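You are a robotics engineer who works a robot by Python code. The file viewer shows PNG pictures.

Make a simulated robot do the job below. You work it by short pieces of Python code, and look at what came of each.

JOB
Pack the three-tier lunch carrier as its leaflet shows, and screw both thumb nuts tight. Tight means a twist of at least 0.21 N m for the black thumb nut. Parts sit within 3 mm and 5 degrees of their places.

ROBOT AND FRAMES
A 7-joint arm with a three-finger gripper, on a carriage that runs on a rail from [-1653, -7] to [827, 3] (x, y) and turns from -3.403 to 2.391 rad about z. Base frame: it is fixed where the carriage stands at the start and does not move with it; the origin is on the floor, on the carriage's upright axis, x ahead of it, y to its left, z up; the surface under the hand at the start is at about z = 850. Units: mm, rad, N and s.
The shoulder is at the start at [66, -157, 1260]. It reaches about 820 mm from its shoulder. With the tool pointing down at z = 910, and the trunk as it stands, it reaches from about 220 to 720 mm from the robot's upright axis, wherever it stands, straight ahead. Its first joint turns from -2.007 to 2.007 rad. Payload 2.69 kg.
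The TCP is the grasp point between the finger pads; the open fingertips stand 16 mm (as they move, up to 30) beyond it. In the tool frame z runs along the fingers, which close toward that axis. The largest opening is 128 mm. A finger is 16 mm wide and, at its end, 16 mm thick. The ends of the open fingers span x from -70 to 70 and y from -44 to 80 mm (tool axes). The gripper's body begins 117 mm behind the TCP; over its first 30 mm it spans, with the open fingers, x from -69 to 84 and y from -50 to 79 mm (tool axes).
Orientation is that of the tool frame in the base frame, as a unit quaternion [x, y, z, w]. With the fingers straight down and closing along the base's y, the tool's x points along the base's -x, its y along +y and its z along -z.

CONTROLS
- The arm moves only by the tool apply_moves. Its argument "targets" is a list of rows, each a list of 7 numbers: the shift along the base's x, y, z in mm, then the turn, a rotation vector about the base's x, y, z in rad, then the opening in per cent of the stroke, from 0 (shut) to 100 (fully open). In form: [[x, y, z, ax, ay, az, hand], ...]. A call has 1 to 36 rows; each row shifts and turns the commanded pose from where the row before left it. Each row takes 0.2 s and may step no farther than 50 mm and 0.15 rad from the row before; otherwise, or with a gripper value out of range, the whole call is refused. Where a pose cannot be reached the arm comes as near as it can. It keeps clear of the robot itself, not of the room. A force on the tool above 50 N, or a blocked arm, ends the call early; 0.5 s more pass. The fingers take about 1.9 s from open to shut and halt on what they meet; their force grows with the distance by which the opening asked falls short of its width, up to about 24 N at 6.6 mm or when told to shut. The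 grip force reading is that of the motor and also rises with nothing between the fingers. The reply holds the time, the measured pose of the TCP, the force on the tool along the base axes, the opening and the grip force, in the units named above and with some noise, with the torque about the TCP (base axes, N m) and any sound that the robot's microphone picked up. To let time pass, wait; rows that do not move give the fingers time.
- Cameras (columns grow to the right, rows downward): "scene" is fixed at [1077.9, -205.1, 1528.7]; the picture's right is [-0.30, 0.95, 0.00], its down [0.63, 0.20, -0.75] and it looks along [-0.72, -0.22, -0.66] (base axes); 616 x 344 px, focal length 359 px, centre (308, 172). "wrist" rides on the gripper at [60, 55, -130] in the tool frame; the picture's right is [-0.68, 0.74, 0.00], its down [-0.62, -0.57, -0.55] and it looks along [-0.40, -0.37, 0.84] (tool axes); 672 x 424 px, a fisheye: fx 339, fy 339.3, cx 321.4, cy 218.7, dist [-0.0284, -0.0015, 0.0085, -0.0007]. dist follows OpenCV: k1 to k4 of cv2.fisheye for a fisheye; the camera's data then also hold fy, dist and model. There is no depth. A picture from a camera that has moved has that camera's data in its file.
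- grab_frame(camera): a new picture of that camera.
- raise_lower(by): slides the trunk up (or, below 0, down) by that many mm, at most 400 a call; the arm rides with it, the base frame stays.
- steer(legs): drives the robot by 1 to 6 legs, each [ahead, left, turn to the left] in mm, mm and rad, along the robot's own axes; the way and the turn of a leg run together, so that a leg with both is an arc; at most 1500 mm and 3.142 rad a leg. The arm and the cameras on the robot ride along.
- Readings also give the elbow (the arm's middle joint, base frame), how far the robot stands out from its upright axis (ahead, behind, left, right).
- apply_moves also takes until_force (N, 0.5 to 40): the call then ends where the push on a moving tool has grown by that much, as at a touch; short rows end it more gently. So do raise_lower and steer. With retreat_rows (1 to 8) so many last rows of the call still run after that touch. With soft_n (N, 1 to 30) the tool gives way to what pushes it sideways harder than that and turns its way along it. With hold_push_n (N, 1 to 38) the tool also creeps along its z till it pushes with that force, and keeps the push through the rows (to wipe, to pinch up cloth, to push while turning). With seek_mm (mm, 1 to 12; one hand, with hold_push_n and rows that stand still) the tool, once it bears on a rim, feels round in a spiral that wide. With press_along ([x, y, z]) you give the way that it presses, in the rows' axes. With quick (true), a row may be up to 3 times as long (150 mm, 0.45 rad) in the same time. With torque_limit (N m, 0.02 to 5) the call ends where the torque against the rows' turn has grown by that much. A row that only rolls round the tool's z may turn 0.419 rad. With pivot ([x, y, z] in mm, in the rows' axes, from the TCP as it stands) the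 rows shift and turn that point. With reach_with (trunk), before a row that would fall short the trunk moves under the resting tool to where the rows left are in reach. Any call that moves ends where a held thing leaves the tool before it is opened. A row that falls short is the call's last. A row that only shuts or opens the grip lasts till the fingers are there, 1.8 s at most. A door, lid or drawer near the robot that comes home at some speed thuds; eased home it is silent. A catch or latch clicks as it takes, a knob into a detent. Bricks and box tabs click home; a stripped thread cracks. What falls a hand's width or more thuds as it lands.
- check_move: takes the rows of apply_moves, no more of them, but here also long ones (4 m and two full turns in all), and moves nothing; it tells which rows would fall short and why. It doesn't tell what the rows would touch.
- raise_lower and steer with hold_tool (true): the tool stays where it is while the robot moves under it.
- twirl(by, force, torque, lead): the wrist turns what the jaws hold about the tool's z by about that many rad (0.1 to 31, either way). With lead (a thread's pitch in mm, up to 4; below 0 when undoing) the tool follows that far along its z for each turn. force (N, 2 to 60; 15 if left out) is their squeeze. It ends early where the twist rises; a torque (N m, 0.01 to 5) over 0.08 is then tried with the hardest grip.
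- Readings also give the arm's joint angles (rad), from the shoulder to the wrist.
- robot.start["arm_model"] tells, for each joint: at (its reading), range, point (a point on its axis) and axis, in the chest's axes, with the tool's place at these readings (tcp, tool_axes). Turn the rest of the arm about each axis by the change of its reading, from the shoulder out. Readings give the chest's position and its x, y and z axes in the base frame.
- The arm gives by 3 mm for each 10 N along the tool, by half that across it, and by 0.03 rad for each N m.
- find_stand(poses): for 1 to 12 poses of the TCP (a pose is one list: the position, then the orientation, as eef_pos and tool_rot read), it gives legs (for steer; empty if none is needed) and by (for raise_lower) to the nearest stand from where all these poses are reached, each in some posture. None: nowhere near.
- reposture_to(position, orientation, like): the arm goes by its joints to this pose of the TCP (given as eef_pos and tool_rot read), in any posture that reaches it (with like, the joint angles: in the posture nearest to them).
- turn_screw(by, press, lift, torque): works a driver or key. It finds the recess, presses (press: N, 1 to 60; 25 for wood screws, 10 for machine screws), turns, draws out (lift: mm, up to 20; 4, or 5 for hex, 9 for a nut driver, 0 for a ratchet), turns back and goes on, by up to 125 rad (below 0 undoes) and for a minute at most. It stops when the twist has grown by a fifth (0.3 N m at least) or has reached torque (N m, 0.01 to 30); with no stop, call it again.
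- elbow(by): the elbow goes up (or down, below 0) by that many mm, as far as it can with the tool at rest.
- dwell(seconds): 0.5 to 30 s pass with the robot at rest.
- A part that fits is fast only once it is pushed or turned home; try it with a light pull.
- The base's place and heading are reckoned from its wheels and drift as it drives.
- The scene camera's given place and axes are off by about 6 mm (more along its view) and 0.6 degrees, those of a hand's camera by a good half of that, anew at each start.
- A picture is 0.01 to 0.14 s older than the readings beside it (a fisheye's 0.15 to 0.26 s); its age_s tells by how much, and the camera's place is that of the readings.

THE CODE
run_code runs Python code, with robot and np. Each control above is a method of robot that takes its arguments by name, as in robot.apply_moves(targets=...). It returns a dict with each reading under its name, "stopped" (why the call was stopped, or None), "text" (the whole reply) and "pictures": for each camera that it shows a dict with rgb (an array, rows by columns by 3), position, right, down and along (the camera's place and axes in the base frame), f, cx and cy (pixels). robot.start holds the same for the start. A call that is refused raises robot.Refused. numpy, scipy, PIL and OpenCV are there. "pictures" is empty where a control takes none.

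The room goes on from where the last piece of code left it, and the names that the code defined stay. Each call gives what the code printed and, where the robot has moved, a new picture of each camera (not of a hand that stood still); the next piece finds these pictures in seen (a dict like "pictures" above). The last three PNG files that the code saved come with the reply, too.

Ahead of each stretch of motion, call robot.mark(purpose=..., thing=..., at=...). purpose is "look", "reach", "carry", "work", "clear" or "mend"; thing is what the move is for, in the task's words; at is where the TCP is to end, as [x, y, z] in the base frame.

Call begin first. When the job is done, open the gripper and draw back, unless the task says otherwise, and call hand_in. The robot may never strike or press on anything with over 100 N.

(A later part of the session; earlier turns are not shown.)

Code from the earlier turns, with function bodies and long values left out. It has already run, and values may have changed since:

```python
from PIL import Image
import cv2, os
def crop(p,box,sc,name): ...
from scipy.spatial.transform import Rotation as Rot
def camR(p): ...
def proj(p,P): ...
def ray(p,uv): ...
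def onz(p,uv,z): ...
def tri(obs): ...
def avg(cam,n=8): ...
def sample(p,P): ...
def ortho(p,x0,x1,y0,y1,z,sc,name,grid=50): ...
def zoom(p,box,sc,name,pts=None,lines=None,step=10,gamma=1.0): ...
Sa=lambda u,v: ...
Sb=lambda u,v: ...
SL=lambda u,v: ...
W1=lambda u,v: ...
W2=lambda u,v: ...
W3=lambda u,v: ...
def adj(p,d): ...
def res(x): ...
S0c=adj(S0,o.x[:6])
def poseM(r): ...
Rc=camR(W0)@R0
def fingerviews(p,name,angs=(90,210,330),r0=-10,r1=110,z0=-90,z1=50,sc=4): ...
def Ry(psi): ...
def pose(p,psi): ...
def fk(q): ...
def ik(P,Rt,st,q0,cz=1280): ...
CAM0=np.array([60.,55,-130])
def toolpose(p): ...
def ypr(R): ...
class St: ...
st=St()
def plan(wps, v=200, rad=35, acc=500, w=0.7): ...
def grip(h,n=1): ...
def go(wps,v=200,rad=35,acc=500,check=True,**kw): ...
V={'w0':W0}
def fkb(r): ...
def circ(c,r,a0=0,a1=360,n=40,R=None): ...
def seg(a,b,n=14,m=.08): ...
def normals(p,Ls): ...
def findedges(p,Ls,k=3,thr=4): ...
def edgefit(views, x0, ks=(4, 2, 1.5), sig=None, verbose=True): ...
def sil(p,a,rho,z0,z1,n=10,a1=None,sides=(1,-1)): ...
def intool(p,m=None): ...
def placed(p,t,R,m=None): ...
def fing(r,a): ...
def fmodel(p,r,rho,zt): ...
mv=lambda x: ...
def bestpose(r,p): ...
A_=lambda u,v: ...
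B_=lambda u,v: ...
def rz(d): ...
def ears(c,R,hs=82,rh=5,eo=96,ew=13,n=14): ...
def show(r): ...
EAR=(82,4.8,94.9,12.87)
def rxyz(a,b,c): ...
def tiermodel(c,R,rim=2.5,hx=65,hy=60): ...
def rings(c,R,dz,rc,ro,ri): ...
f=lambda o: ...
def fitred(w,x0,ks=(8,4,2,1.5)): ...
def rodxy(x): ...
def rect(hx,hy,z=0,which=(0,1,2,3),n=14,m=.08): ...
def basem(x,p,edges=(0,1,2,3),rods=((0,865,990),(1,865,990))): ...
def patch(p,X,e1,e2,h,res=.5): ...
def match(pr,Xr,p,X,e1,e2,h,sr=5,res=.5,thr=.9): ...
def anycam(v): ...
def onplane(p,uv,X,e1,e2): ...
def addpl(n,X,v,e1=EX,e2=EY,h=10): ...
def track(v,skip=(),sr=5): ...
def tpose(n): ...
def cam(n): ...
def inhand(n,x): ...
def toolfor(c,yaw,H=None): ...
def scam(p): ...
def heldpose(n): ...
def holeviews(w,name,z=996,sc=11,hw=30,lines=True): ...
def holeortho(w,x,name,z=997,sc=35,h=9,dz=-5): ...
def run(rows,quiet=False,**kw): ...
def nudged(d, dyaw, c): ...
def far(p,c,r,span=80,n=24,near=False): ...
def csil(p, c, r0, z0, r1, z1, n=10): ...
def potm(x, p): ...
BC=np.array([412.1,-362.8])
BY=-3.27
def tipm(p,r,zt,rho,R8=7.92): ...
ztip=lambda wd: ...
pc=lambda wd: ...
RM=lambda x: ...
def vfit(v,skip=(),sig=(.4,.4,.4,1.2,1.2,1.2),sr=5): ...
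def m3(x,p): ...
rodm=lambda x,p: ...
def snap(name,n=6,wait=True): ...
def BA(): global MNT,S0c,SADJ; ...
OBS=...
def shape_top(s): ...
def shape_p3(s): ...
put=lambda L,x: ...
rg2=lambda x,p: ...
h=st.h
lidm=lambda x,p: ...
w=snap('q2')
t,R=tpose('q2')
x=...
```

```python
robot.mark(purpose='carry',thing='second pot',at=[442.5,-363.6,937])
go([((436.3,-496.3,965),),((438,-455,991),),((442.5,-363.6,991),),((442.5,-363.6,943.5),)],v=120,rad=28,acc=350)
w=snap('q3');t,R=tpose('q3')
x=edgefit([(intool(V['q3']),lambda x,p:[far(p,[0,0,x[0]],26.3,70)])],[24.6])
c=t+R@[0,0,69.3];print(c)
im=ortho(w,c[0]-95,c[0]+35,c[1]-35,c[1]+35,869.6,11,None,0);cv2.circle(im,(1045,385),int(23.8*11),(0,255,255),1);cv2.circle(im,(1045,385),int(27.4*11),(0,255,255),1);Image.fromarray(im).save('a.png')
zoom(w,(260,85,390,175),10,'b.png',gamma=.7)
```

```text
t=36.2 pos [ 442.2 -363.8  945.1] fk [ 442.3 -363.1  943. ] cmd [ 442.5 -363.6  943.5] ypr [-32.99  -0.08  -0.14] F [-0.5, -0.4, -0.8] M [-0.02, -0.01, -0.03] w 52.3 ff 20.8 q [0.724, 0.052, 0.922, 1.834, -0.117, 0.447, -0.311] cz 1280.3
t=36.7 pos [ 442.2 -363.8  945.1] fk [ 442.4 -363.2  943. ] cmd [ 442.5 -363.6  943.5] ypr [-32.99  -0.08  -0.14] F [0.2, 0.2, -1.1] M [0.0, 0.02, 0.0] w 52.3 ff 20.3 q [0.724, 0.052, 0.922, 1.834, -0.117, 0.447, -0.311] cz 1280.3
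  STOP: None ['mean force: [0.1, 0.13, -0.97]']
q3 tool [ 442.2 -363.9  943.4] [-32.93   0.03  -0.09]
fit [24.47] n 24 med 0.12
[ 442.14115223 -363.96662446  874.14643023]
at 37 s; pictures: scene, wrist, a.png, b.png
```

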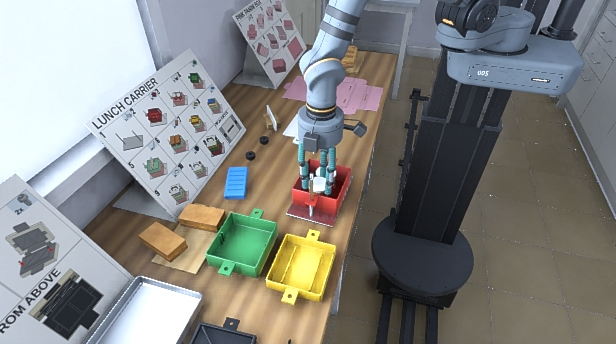

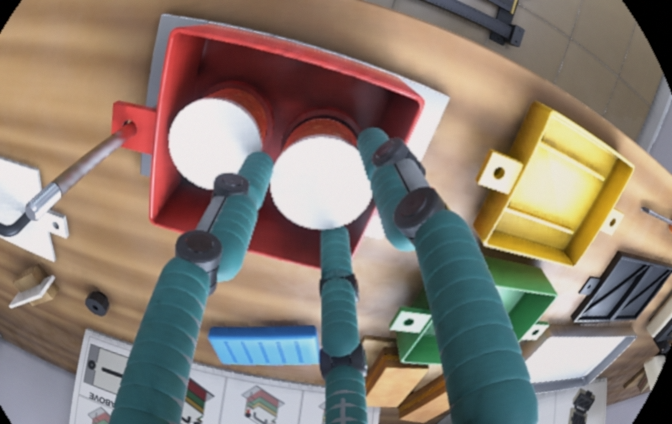

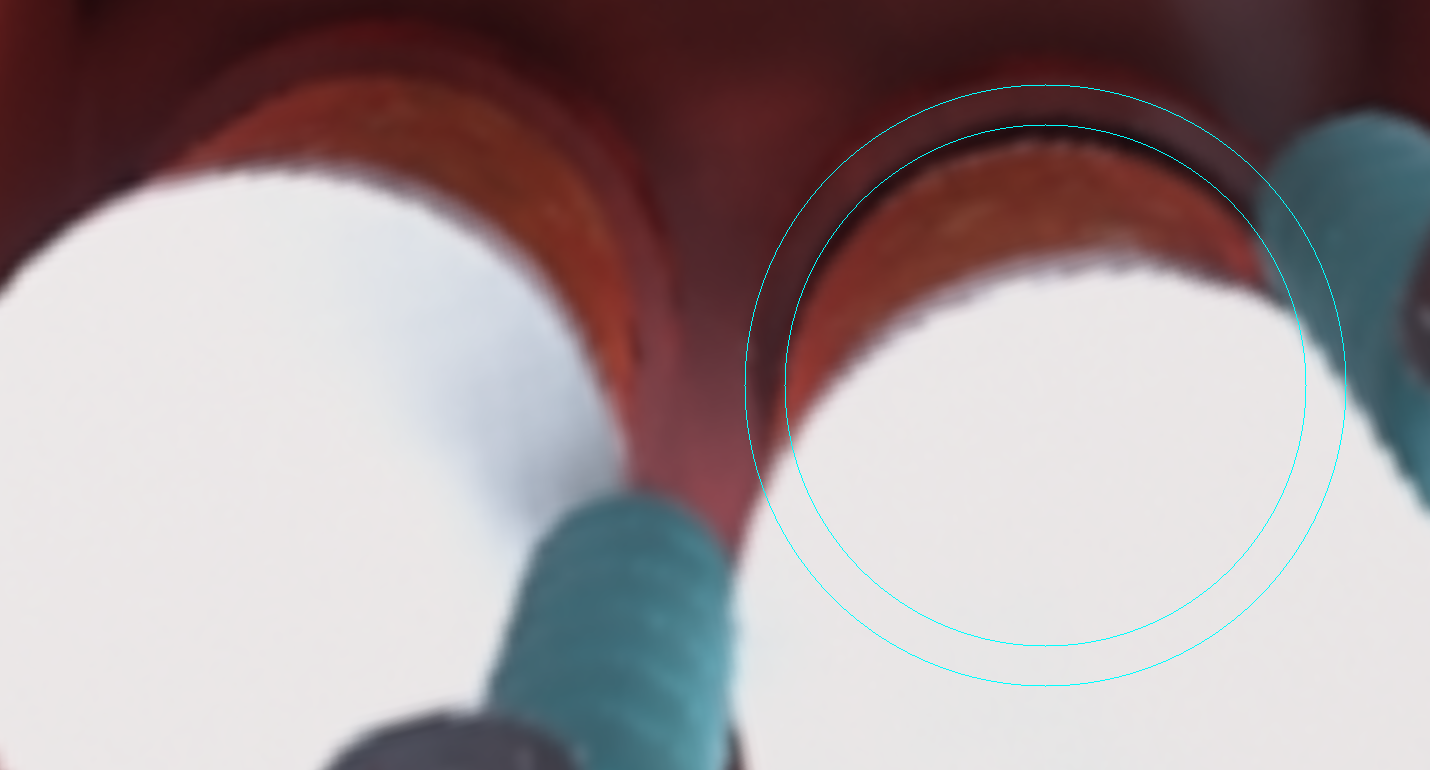

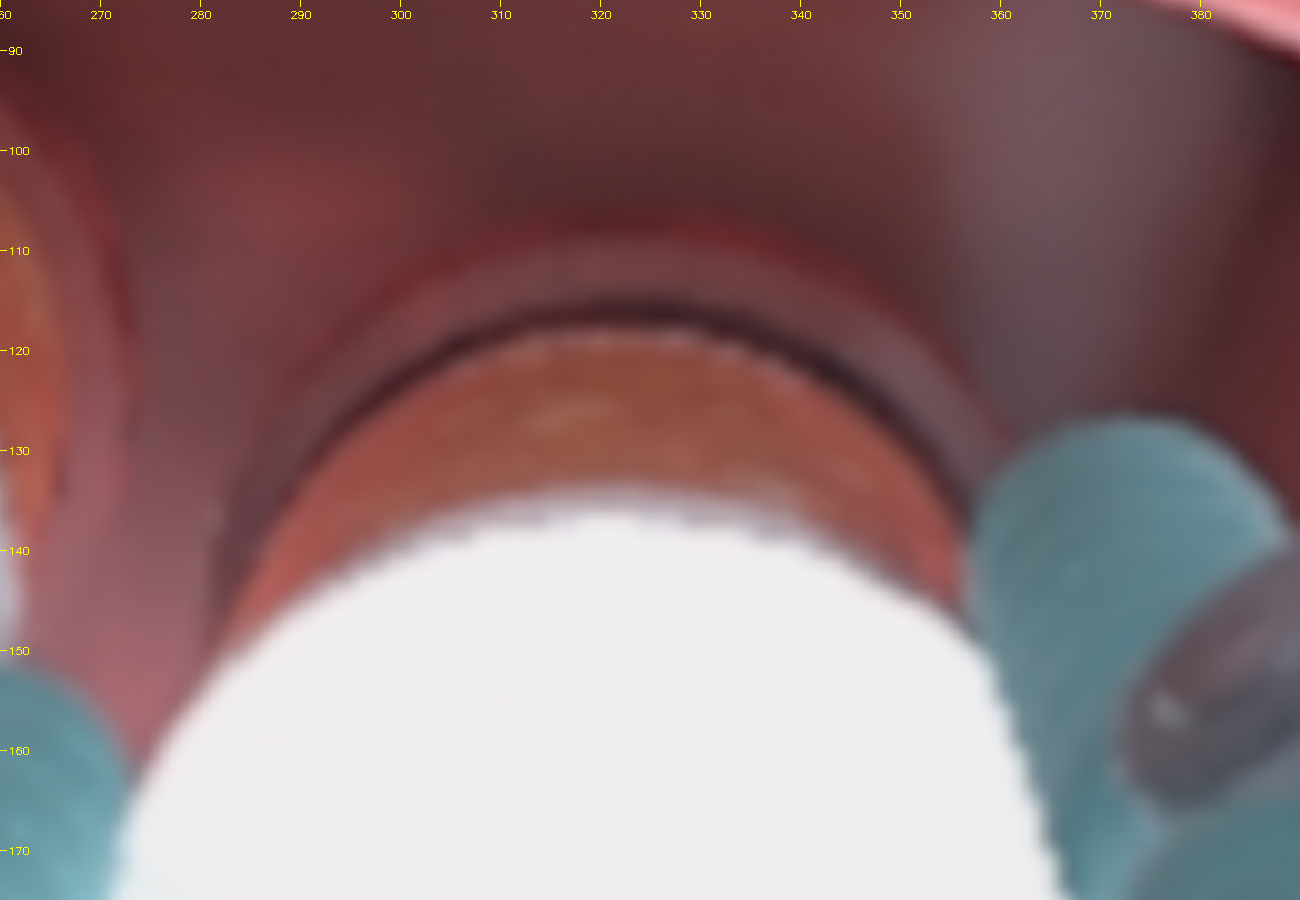

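```python
h=st.h
run([[.5,.2,-1.5,0,0,0,h],[0,0,-2.5,0,0,0,h],[0,0,-2.3,0,0,0,h]],until_force=5)
w=snap('q4');zoom(w,(260,85,390,175),10,'b.png',gamma=.7)
```

```text
t=37.6 pos [ 443.  -362.8  938.4] fk [ 442.9 -363.5  938.1] cmd [ 443.  -363.4  937.2] ypr [-32.99   0.03  -0.11] F [0.8, -0.2, 0.8] M [-0.02, 0.04, 0.02] w 52.3 ff 21.1 q [0.723, 0.052, 0.939, 1.824, -0.119, 0.44, -0.304] cz 1280.4
t=38.1 pos [ 443.  -362.8  938.3] fk [ 443.3 -363.9  937.9] cmd [ 443.  -363.4  937.2] ypr [-32.99   0.07  -0.22] F [-0.1, -0.5, 0.3] M [0.0, 0.05, 0.04] w 52.3 ff 20.8 q [0.723, 0.052, 0.939, 1.824, -0.119, 0.438, -0.304] cz 1280.3
  STOP: None ['mean force: [0.44, 0.02, 1.18]']
q4 tool [ 443.2 -363.8  937.7] [-32.94   0.11  -0.13]
at 38 s; pictures: scene, wrist, b.png
```

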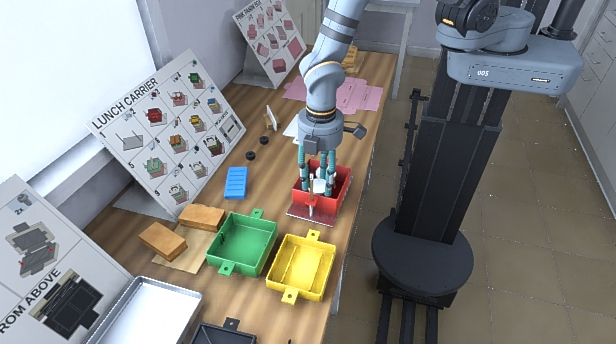

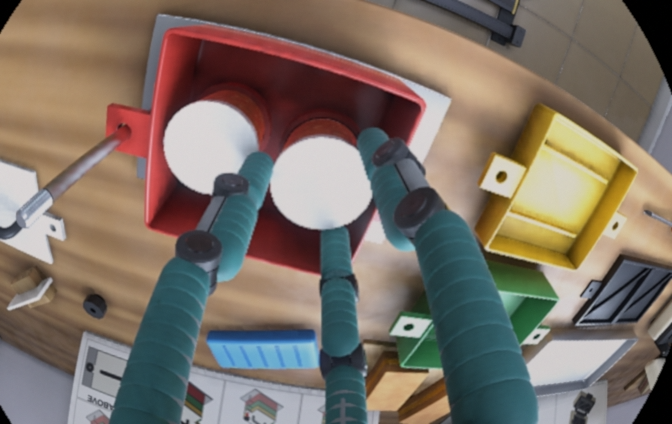

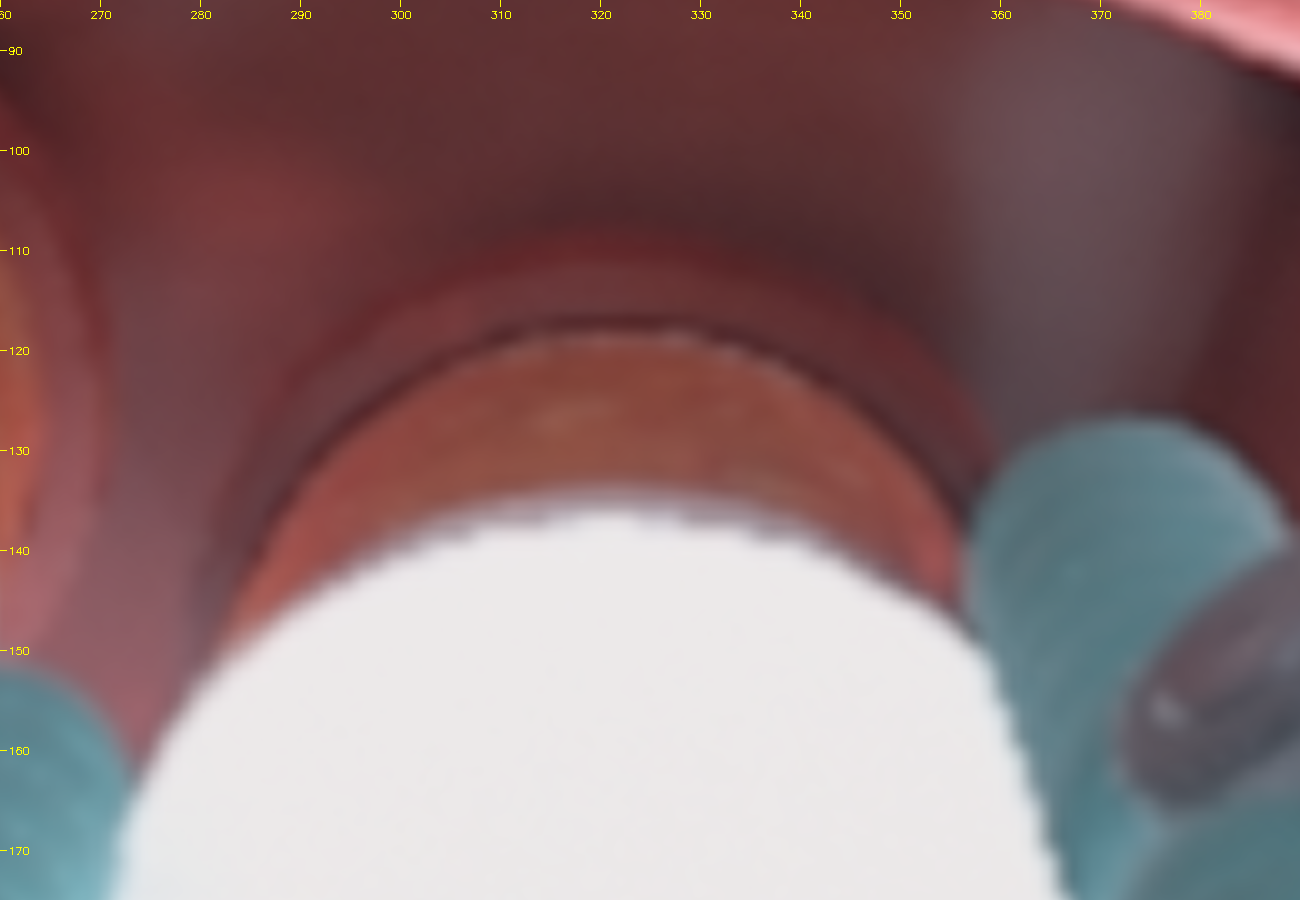

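```python
robot.mark(purpose='clear',thing='second pot',at=[443,-363.4,975])
grip(pc(57))
w=snap('q5');t,R=tpose('q5')
xa=edgefit([(w,lambda x,p:[far(p,x[:3],26.3,80),far(p,x[:3]-[0,0,6.2],26.3,45,near=True)])],[443,-363.5,907.5])
xa1=edgefit([(w,lambda x,p:[circ(x[:3],26.3,150,270),far(p,x[:3]-[0,0,6.2],26.3,45,near=True)])],[381.3,-360,907.5])
zoom(w,(150,60,410,260),5.5,'b.png',lines=[circ((443,-363.6,908),26.3),circ((381.4,-360.2,908),26.3)])
```

```text
t=38.6 pos [ 443.2 -362.6  938. ] fk [ 443.8 -363.6  937.9] cmd [ 443.  -363.4  937.2] ypr [-32.99   0.36  -0.01] F [1.3, 1.1, 2.3] M [0.02, 0.06, 0.01] w 56.2 ff 0.1 q [0.721, 0.052, 0.941, 1.82, -0.124, 0.442, -0.298] cz 1280.4
  STOP: None ['mean force: [1.02, 0.06, 1.96]']
t=39.1 pos [ 443.  -362.6  938. ] fk [ 443.1 -362.9  937.5] cmd [ 443.  -363.4  937.2] ypr [-32.88   0.25  -0.05] F [0.6, -0.4, 2.0] M [0.05, 0.07, 0.03] w 56.2 ff 0.2 q [0.721, 0.052, 0.941, 1.822, -0.124, 0.442, -0.3] cz 1280.3
  STOP: None ['mean force: [0.29, -0.21, 1.89]']
q5 tool [ 443.3 -363.2  937.1] [-32.87   0.26  -0.05]
fit [ 442.6  -364.89  904.46] n 48 med 0.2
fit [ 379.95 -359.99  906.58] n 63 med 0.1
at 39 s; pictures: scene, wrist, b.png
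```

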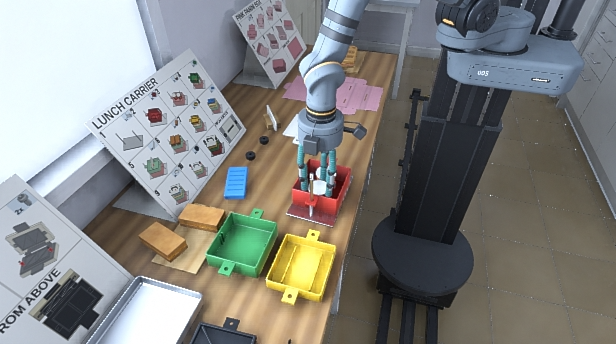

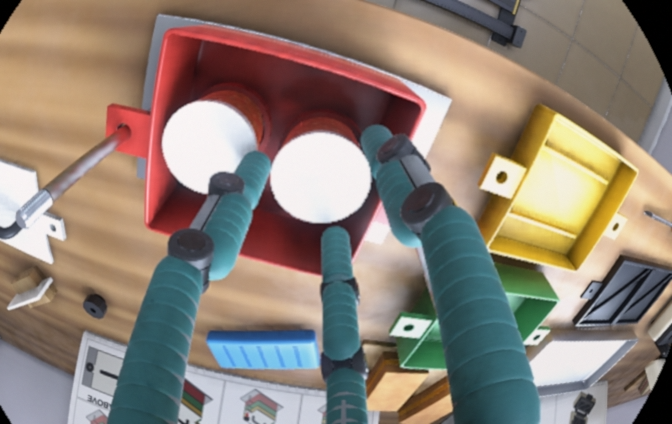

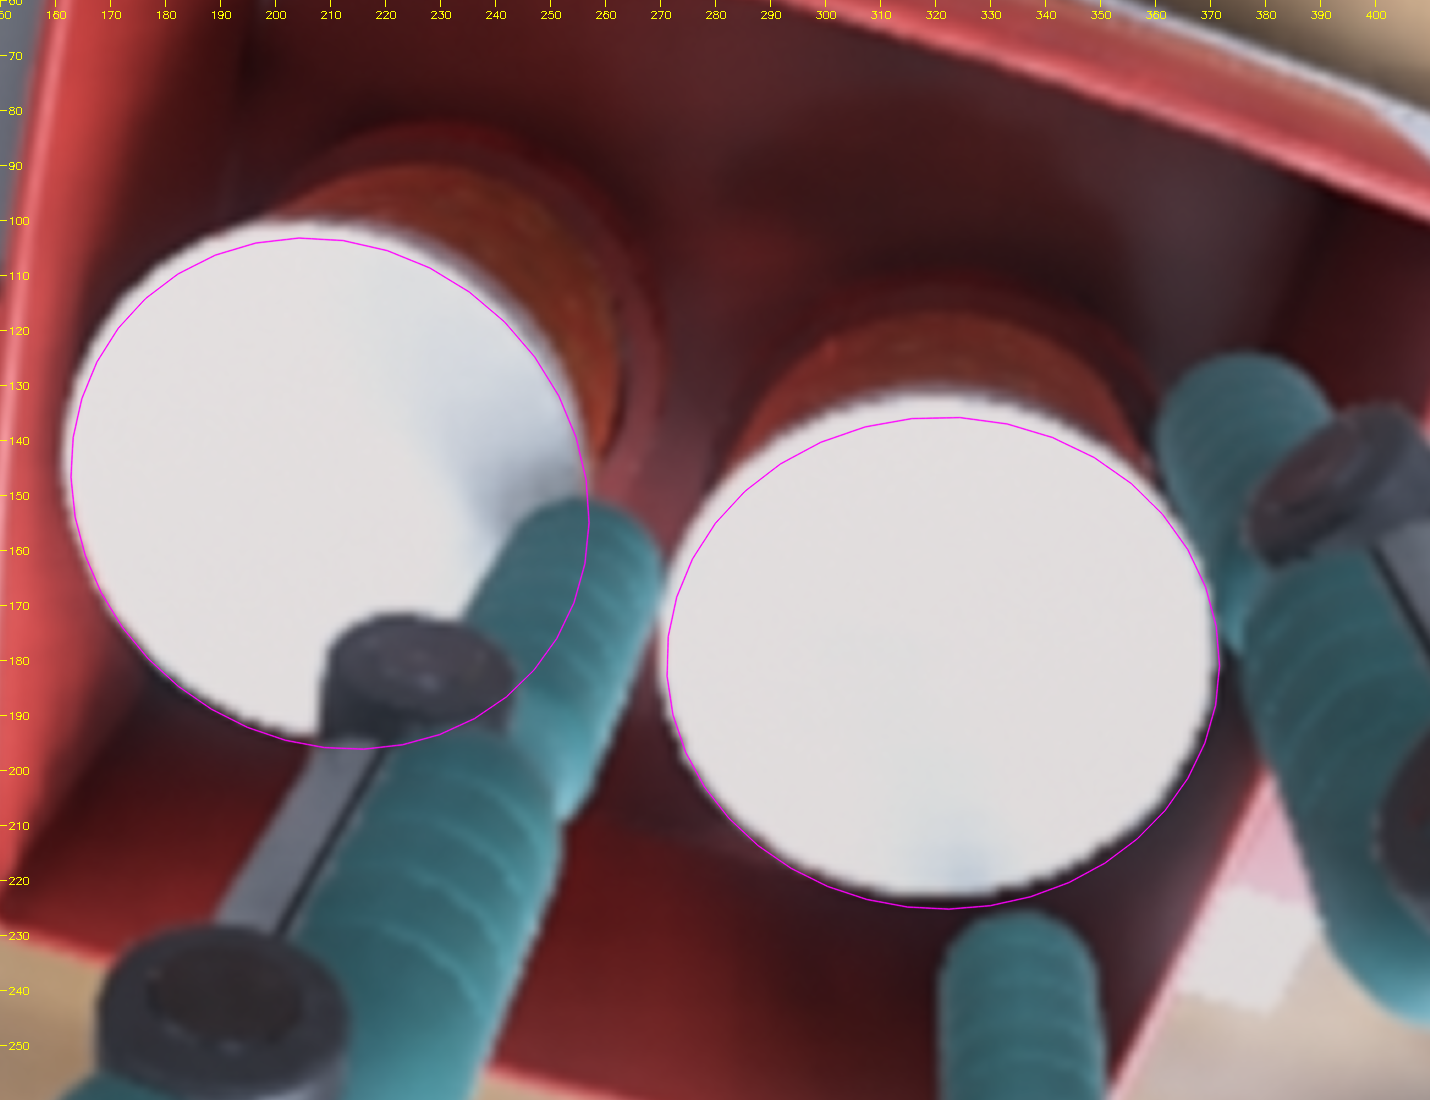

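```python
robot.mark(purpose='clear',thing='second pot',at=[443,-368,1045])
go([((443,-363.4,965),),((443,-368,1045),-33.7,30)],v=150)
w=snap('q6');w=vfit('q6')
for c in((381.3,-360),(442.7,-363.4)):
    xa=edgefit([(w,lambda x,p:[circ(np.r_[x,907.3],26.3,170,370),far(p,np.r_[x,901.1],26.3,55,near=True)])],c)
zoom(w,(130,0,520,280),3.6,'a.png',lines=[circ((443,-363.6,907.3),26.3),circ((381.4,-360.2,907.3),26.3)])
S3=avg('scene',6);zoom(scam(S3),(280,140,360,230),10,'b.png',lines=[circ((443,-363.6,907.3),26.3),circ((381.4,-360.2,907.3),26.3)])
```

```text
t=40.5 pos [ 441.8 -369.  1046. ] fk [ 443.3 -368.1 1045.5] cmd [ 443. -368. 1045.] ypr [-33.72   0.07  -0.22] F [-0.5, -0.6, 0.1] M [0.01, 0.02, -0.01] w 38.9 ff 0.0 q [0.735, 0.044, 0.653, 1.822, -0.204, 0.775, -0.389] cz 1280.3
t=41.0 pos [ 441.7 -369.1 1045.7] fk [ 443.4 -368.1 1045.5] cmd [ 443. -368. 1045.] ypr [-33.83   0.14  -0.08] F [-0.6, -0.1, -0.4] M [0.01, 0.0, -0.02] w 38.9 ff 0.1 q [0.735, 0.044, 0.654, 1.82, -0.204, 0.777, -0.389] cz 1280.3
  STOP: None ['mean force: [0.19, -0.1, 0.22]']
q6 tool [ 442.9 -368.7 1045.5] [-33.78   0.11  -0.08]
q6 16 landmarks ['L3', 'L4', 'L8', 'L15', 'L17', 'L18', 'P2', 'plidh-', 'plidh+', 'plid-+', 'plid--', 'plid+-', 'plid++', 'pyeh-', 'pgrh+', 'pnut1'] dv [ 0.07  0.31 -0.1   0.29  0.29  0.06] rms 0.31
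fit [ 380.2  -360.71] n 64 med 0.28
fit [ 442.06 -363.82] n 64 med 0.2
at 41 s; pictures: scene, wrist, a.png, b.png
```

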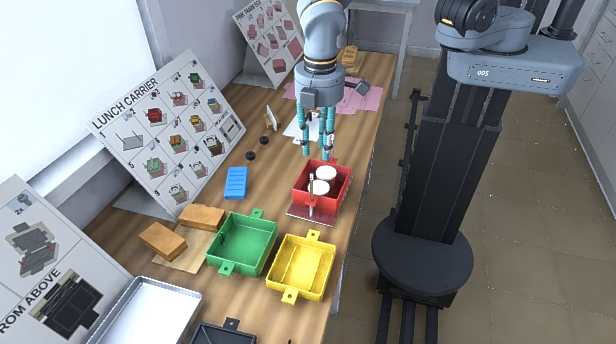

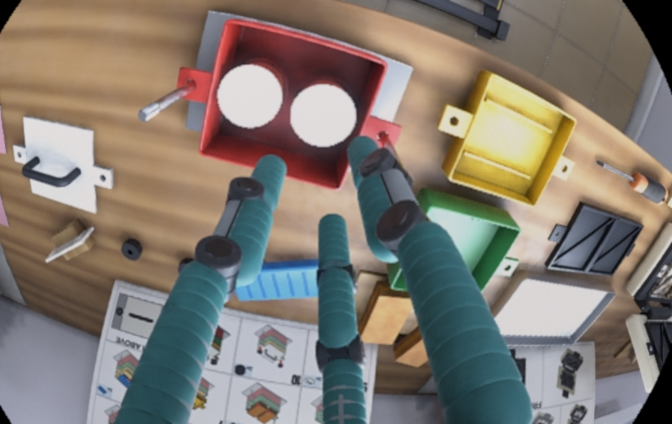

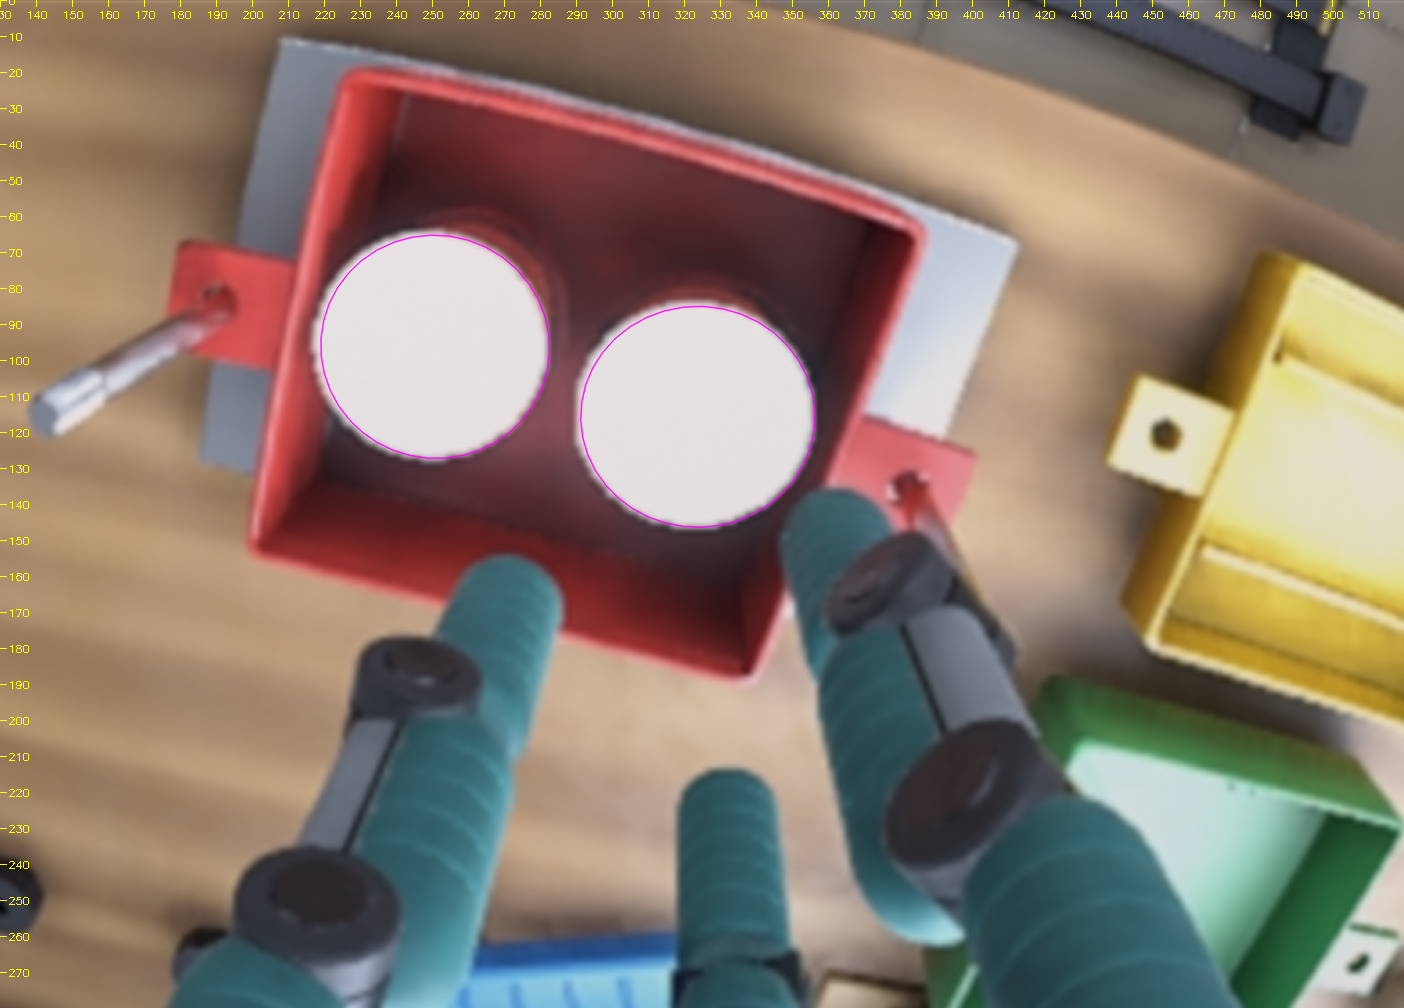

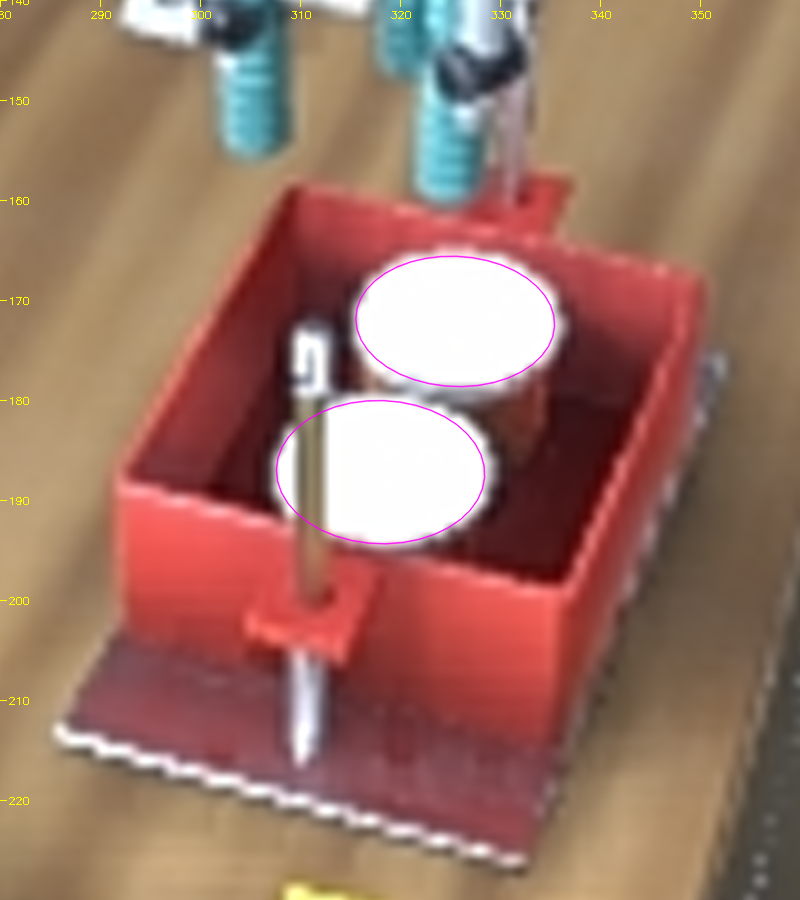

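```python
for n in('q2','q3','r8','p4'): vfit(n)
for n,X in(('B-+',(-99.3,61.7,0)),('B++',(99.3,61.7,0))): addpl(n,np.r_[BC,858]+rz(BY)@X,'q6',h=7)
addpl('B--',np.r_[BC,858]+rz(BY)@(-99.3,-61.7,0),'r4',h=8);addpl('B+-',np.r_[BC,858]+rz(BY)@(99.3,-61.7,0),'r5',h=8)
ortho(cam('r7'),480,900,-780,-290,854,3,'a.png')
ortho(S0c,480,900,-780,-290,854,3,'b.png')
zoom(cam('r9'),(520,100,672,370),5,'c.png')
```

```text
q2 11 landmarks ['L4', 'L5', 'L15', 'L16', 'plidh+', 'plid+-', 'plid++', 'pgrh-', 'pgrh+', 'pnut1', 'pnut2'] dv [-0.69  0.69 -0.    0.84  0.66  0.2 ] rms 0.16
q3 8 landmarks ['L15', 'plidh+', 'plid+-', 'plid++', 'pgrh-', 'pyeh-', 'pgrh+', 'pnut1'] dv [-0.22 -0.16  0.01  0.2  -0.48 -1.94] rms 0.23
r8 16 landmarks ['L3', 'L5', 'L16', 'P0', 'P1', 'P2', 'P3', 'P4', 'plidh-', 'plidh+', 'plid-+', 'plid--', 'plid+-', 'plid++', 'pgrh-', 'pgrh+'] dv [-0.37  0.32  0.53 -0.09  1.12  0.71] rms 0.14
p4 14 landmarks ['L3', 'L4', 'L5', 'L6', 'L8', 'P0', 'P1', 'P5', 'P6', 'P7', 'plidh-', 'plidh+', 'pgrh-', 'pnut1'] dv [-0.49 -0.21  0.17 -0.61  0.08 -0.16] rms 0.21
at 41 s; pictures: a.png, b.png, c.png
```

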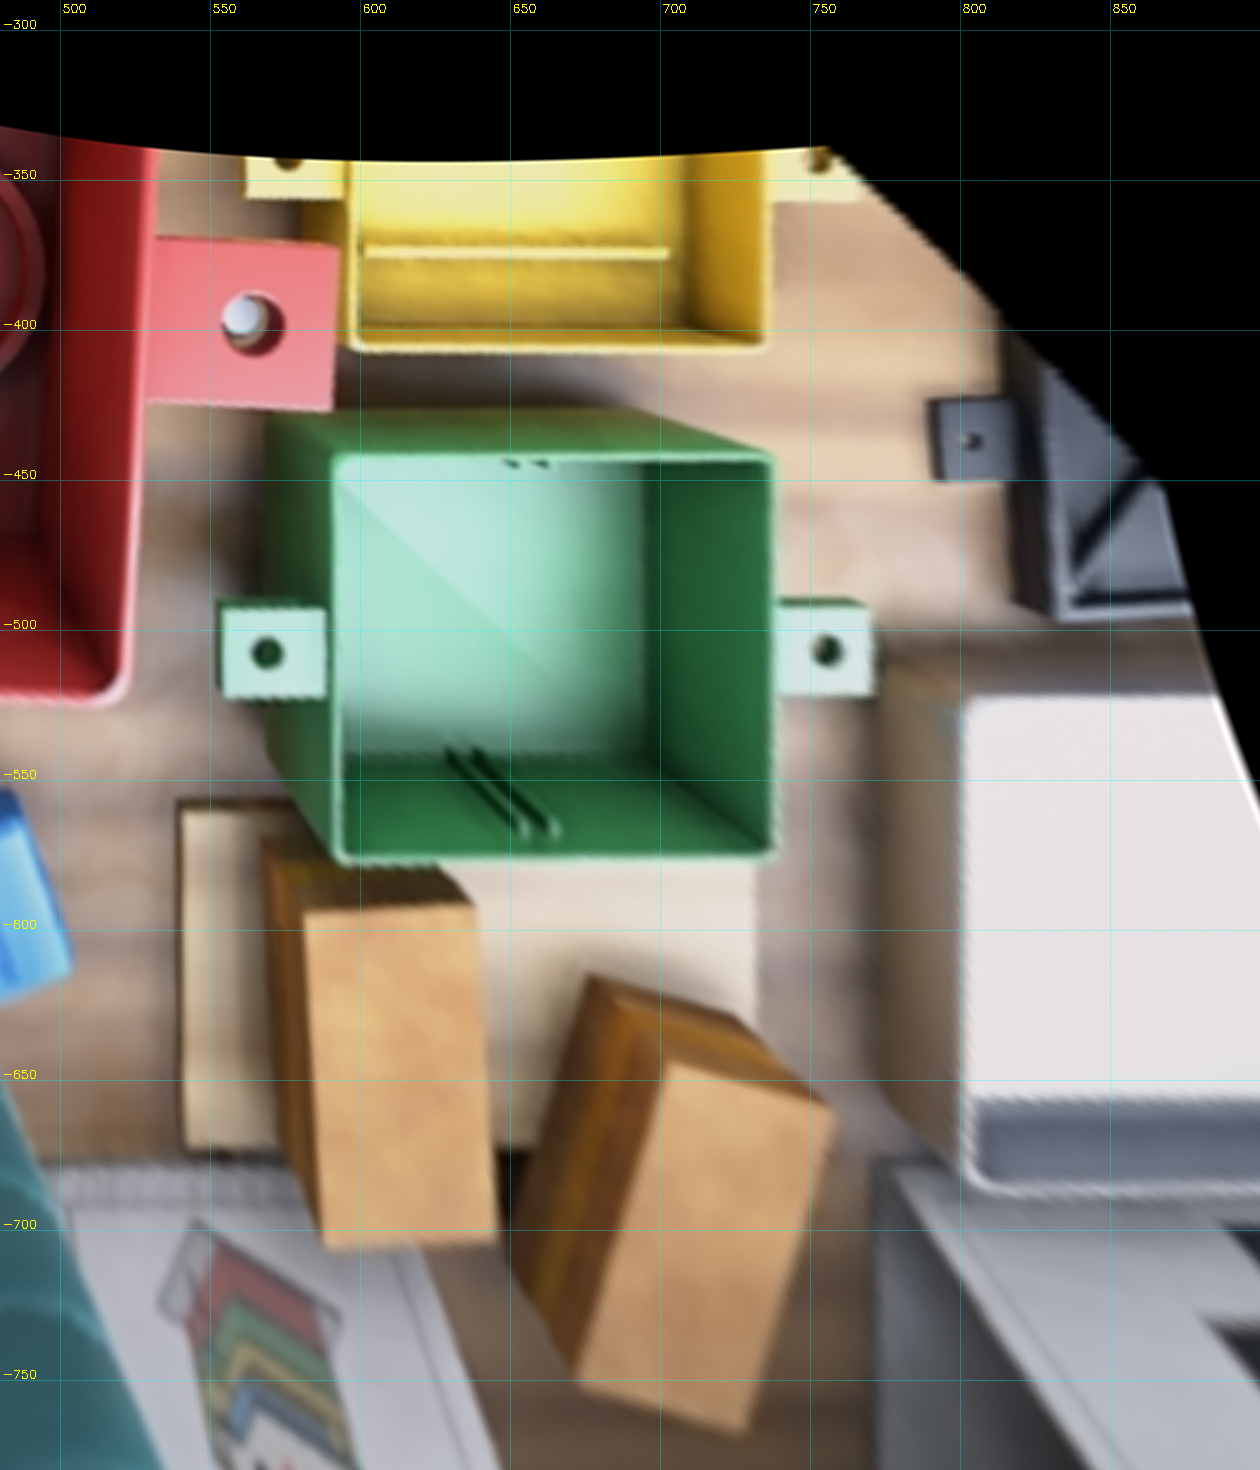

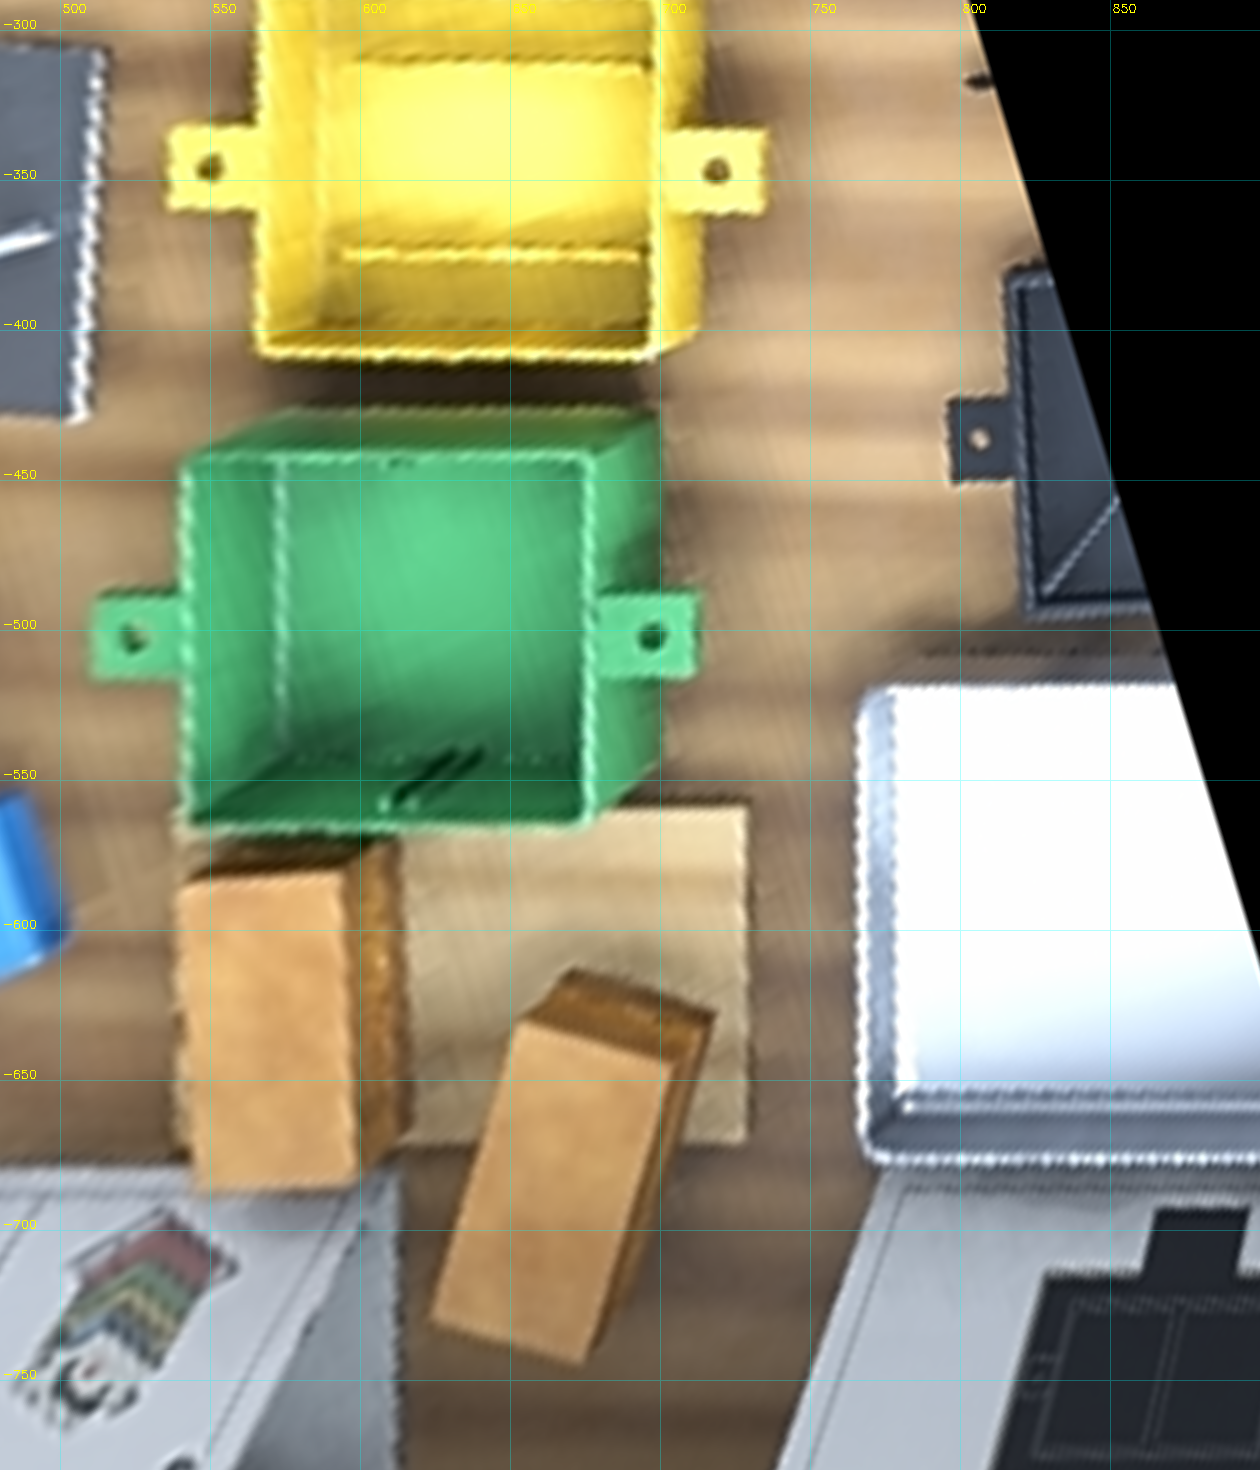

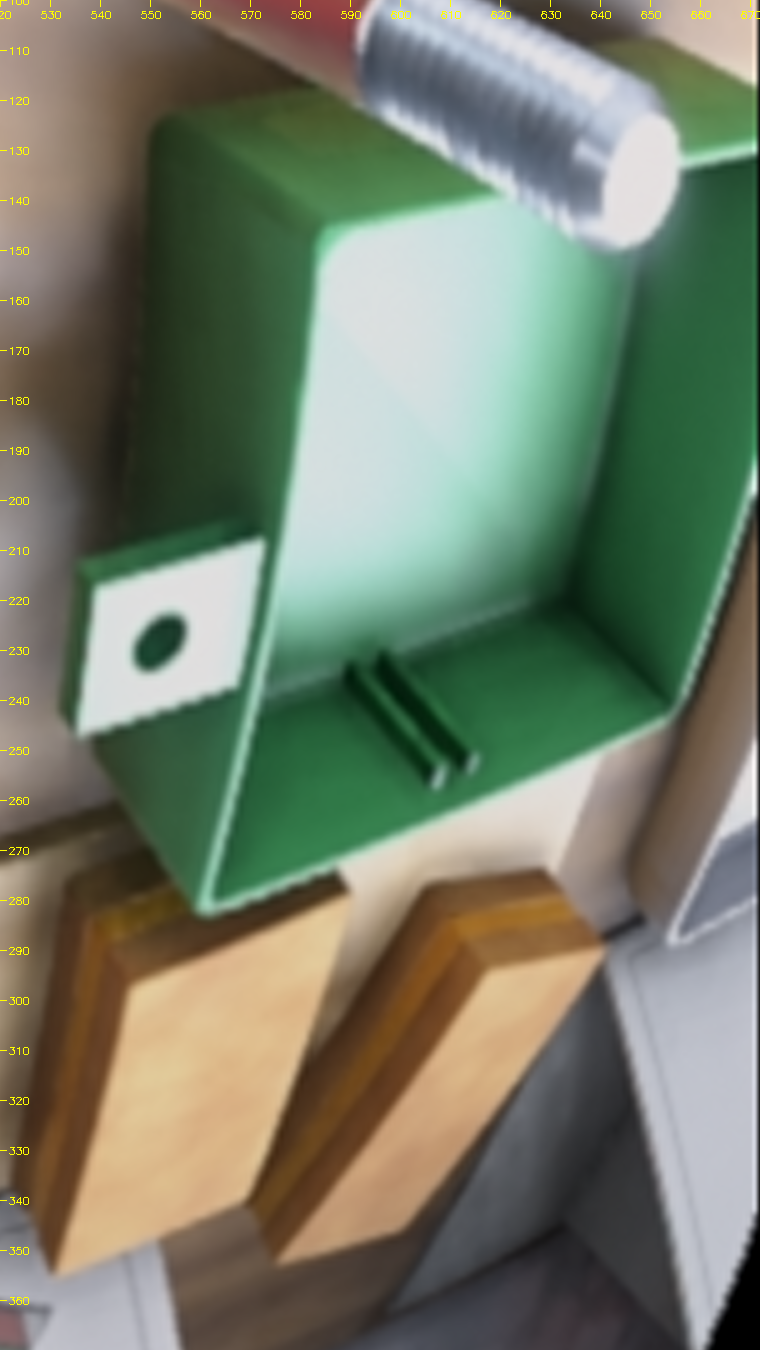

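```python
addpl('Ktab',(804,-436,853.5),'r7',h=13);addpl('Dbd1',(541,-671,854),'r7',h=9);addpl('Dbd2',(540,-558,854),'r7',h=9);addpl('pyeh+',(728.5,-342,875),'q6',h=9)
SKIP=[]
for v in('q2','q3','q6','r8'): OBS+=track(v)
for v in('S','w0','r5','r7','r9','p2','p3'): OBS+=[a for a in track(v) if a[1][0] in'BKD' or a[1]=='pyeh+']
BA()
for n in('r9','p3','p4','q3'):
    if n=='p4': vfit(n)
    xr=edgefit([(cam(n),lambda x,p:(sil(p,rodxy(x)[0],3.95,935,975,12)+(sil(p,rodxy(x)[1],3.95,925,975,12)+[circ(np.r_[rodxy(x)[1],x[2]],3.06,n=20)] if n!='q3' else [])+([circ(np.r_[rodxy(x)[0],x[2]],3.06,n=20)] if n!='r9' else [])))],[412,-362.8,996.7,-3.3],ks=(3,2),sig=[2,2,2,.3])
robot.mark(purpose='reach',thing='green tier',at=[659,-544,893])
th=-.45;d=np.array([325,1.3]);v=rz(np.degrees(-th/2))[:2,:2]@d*(th/2)/np.sin(th/2)
r=robot.steer(legs=[[float(v[0]),float(v[1]),th]]);st.r=r;print(r['text'])
```

```text
mount [-0.13 -0.52  2.14  0.93 -0.05 -4.49] +- [0.21 0.19 0.5  0.82 0.84 0.96] scene [  5.7   5.    2.8   1.9   3.6 -12. ] [8.15 7.93] cost 127.0 pink z 849.6
p1 14 rms 0.24 [1.4 0.7 1.5 1.1 1.1 7.5] []
p2 12 rms 0.14 [-0.2 -0.6 -0.7 -0.2 -0.6 -0.9] []
p3 20 rms 0.24 [-0.1 -0.2 -0.2  0.  -0.8  0.2] []
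q2 12 rms 0.12 [-0.5  0.4 -0.1  0.5  0.4  0.1] []
q3 11 rms 0.16 [-0.  -0.2  0.   0.1 -0.6 -1.7] []
q6 20 rms 0.19 [ 0.1  0.2 -0.1  0.   0.   0.3] []
r1 29 rms 0.37 [-0.3  0.1 -0.2  0.4  0.3 -0.1] [('Lg2', array([0.3, 1.3])), ('div+', array([-0.7, -1.7]))]
r2 16 rms 0.21 [ 0.1  0.  -0.1  0.6  1.3 -0.2] []
r3 16 rms 0.41 [ 0.1  0.3 -0.1  0.3  0.3 -0. ] [('plid++', array([ 0.3, -2.1]))]
r4 15 rms 0.13 [ 0.7 -0.4 -1.4 -1.3 -0.8 -0.4] []
r5 21 rms 0.2 [-0.5  0.3 -1.1  0.   1.3 -1.3] []
r6 17 rms 0.11 [ 0.9 -0.2  1.1  0.3 -1.8 -2. ] []
r7 19 rms 0.1 [ 0.2 -0.4  0.1 -0.8 -1.3  0.3] []
r8 19 rms 0.11 [-0.3  0.2  0.6 -0.1  0.8  0.8] []
r9 16 rms 0.26 [-0.   0.1  0.1 -0.1  0.4  0.4] []
w0 72 rms 0.18 [ 0.3 -0.1  0.7 -0.3 -1.1 -0. ] []
S 72 rms 0.21 0 []
fit [ 411.51 -362.72  996.98   -3.14] n 72 med 0.04
fit [ 412.5  -362.88  996.13   -3.38] n 90 med 0.32
p4 17 landmarks ['L3', 'L4', 'L5', 'L6', 'L8', 'P0', 'P1', 'P5', 'P6', 'P7', 'plidh-', 'plidh+', 'pgrh-', 'pnut1', 'B+-', 'Dbd1', 'Dbd2'] dv [-0.26 -0.38  0.13 -0.48 -0.09 -0.37] rms 0.18
fit [ 412.46 -362.93  996.2    -3.4 ] n 86 med 0.21
fit [ 406.79 -366.89  991.84   -3.24] n 47 med 0.17
time_s: 43.6
eef_pos: [565.7, -522.7, 1044.7]
tool_rot: [0.496, 0.868, 0.0, -0.001]
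contact_force: [-0.2, 0.5, 0.3]
moment: [0.0, 0.01, 0.0]
gripper_width: 38.9
finger_force: 0.1
joint angles: [0.735, 0.044, 0.654, 1.822, -0.204, 0.775, -0.387]
elbow: [507.6, -361.0, 1487.8]
trunk travel left (down, up): [-897.0, 93.0]
robot x, y, heading: [323.5, 2.6, -0.452]
stands out: [692.0, 2022.0, 421.0, 1068.0]
chest position: [327.5, 1.5, 1279.8]
chest axes: [[0.9008, -0.4343, -0.0002], [0.4343, 0.9008, -0.0004], [0.0004, 0.0002, 1.0]]
at 44 s; pictures: scene, wrist
```

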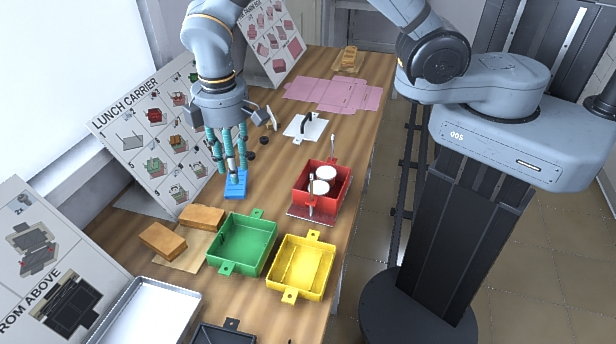

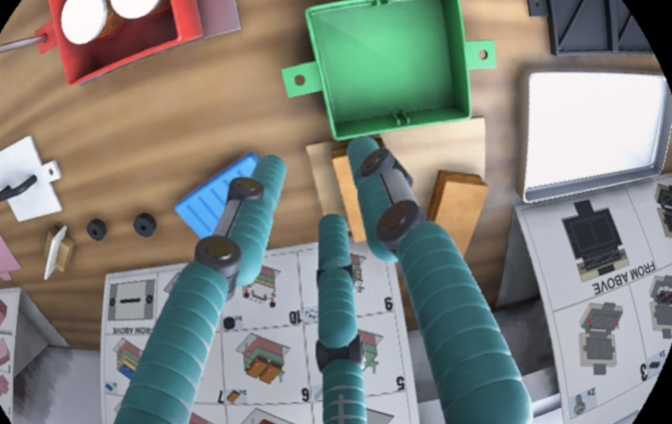

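```python
CORR=np.zeros(4);CC=np.array([450.,-450,0])
def toW(t,R): Q=rz(CORR[3]);return CC+Q@(t-CC)+CORR[:3],Q@R
def poseM(r): return toW(np.array(r['eef_pos'],float),Rot.from_quat(r['tool_rot']).as_matrix())
def fkb(r):
    p,R,_=fk(np.array(r['joint angles'])); A=np.array(r['chest axes']).T; return toW(A@p+r['chest position'],A@R)
def toolpose(p):
    R=Rot.from_matrix(camR(p).T@Rc).as_matrix(); return toW(np.asarray(p['position'])-R@CAM0,R)
w=snap('g0');print(toolpose(V['g0'])[0]);w=vfit('g0',sig=(6,6,.7,1.2,1.2,10),sr=10);w=vfit('g0',sig=(6,6,.7,1.2,1.2,10),sr=10)
print(tpose('g0')[0],ypr(tpose('g0')[1]))
em=lambda x,p:ears(x[:3],rz(x[3]),*EAR)
xg=edgefit([(w,em)],[633.5,-488,889,0])
ortho(w,525,745,-570,-420,xg[2],6,'a.png',10)
```

```text
t=44.1 pos [ 565.6 -522.9 1044.7] fk [ 565.8 -522.5 1044.7] cmd [ 443. -368. 1045.] ypr [-59.49   0.1    0.06] F [0.6, -0.7, 1.6] M [0.0, -0.01, -0.02] w 38.9 ff 0.1 q [0.735, 0.044, 0.654, 1.822, -0.204, 0.775, -0.387] cz 1279.8
  STOP: None ['mean force: [0.14, 0.47, 0.23]']
g0 tool [ 565.8 -522.7 1044.6] [-59.5    0.12   0.02]
[ 565.96198588 -522.87166917 1044.26265508]
g0 15 landmarks ['L3', 'L6', 'L8', 'L15', 'L16', 'L18', 'P2', 'P4', 'plidh+', 'plid--', 'plid+-', 'plid++', 'pnut1', 'pnut2', 'Dbd2'] dv [ 0.3  -0.8   0.34  0.12  0.52 -1.3 ] rms 0.37
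g0 15 landmarks ['L3', 'L6', 'L8', 'L15', 'L16', 'L18', 'P2', 'P4', 'plidh+', 'plid--', 'plid+-', 'plid++', 'pnut1', 'pnut2', 'Dbd2'] dv [ 0.3  -0.8   0.34  0.12  0.52 -1.3 ] rms 0.37
[ 566.09230615 -523.53918553 1044.94492156] [-59.58   0.15   0.03]
fit [ 634.7  -488.12  887.49    0.12] n 144 med 0.11
at 44 s; pictures: scene, wrist, a.png
```

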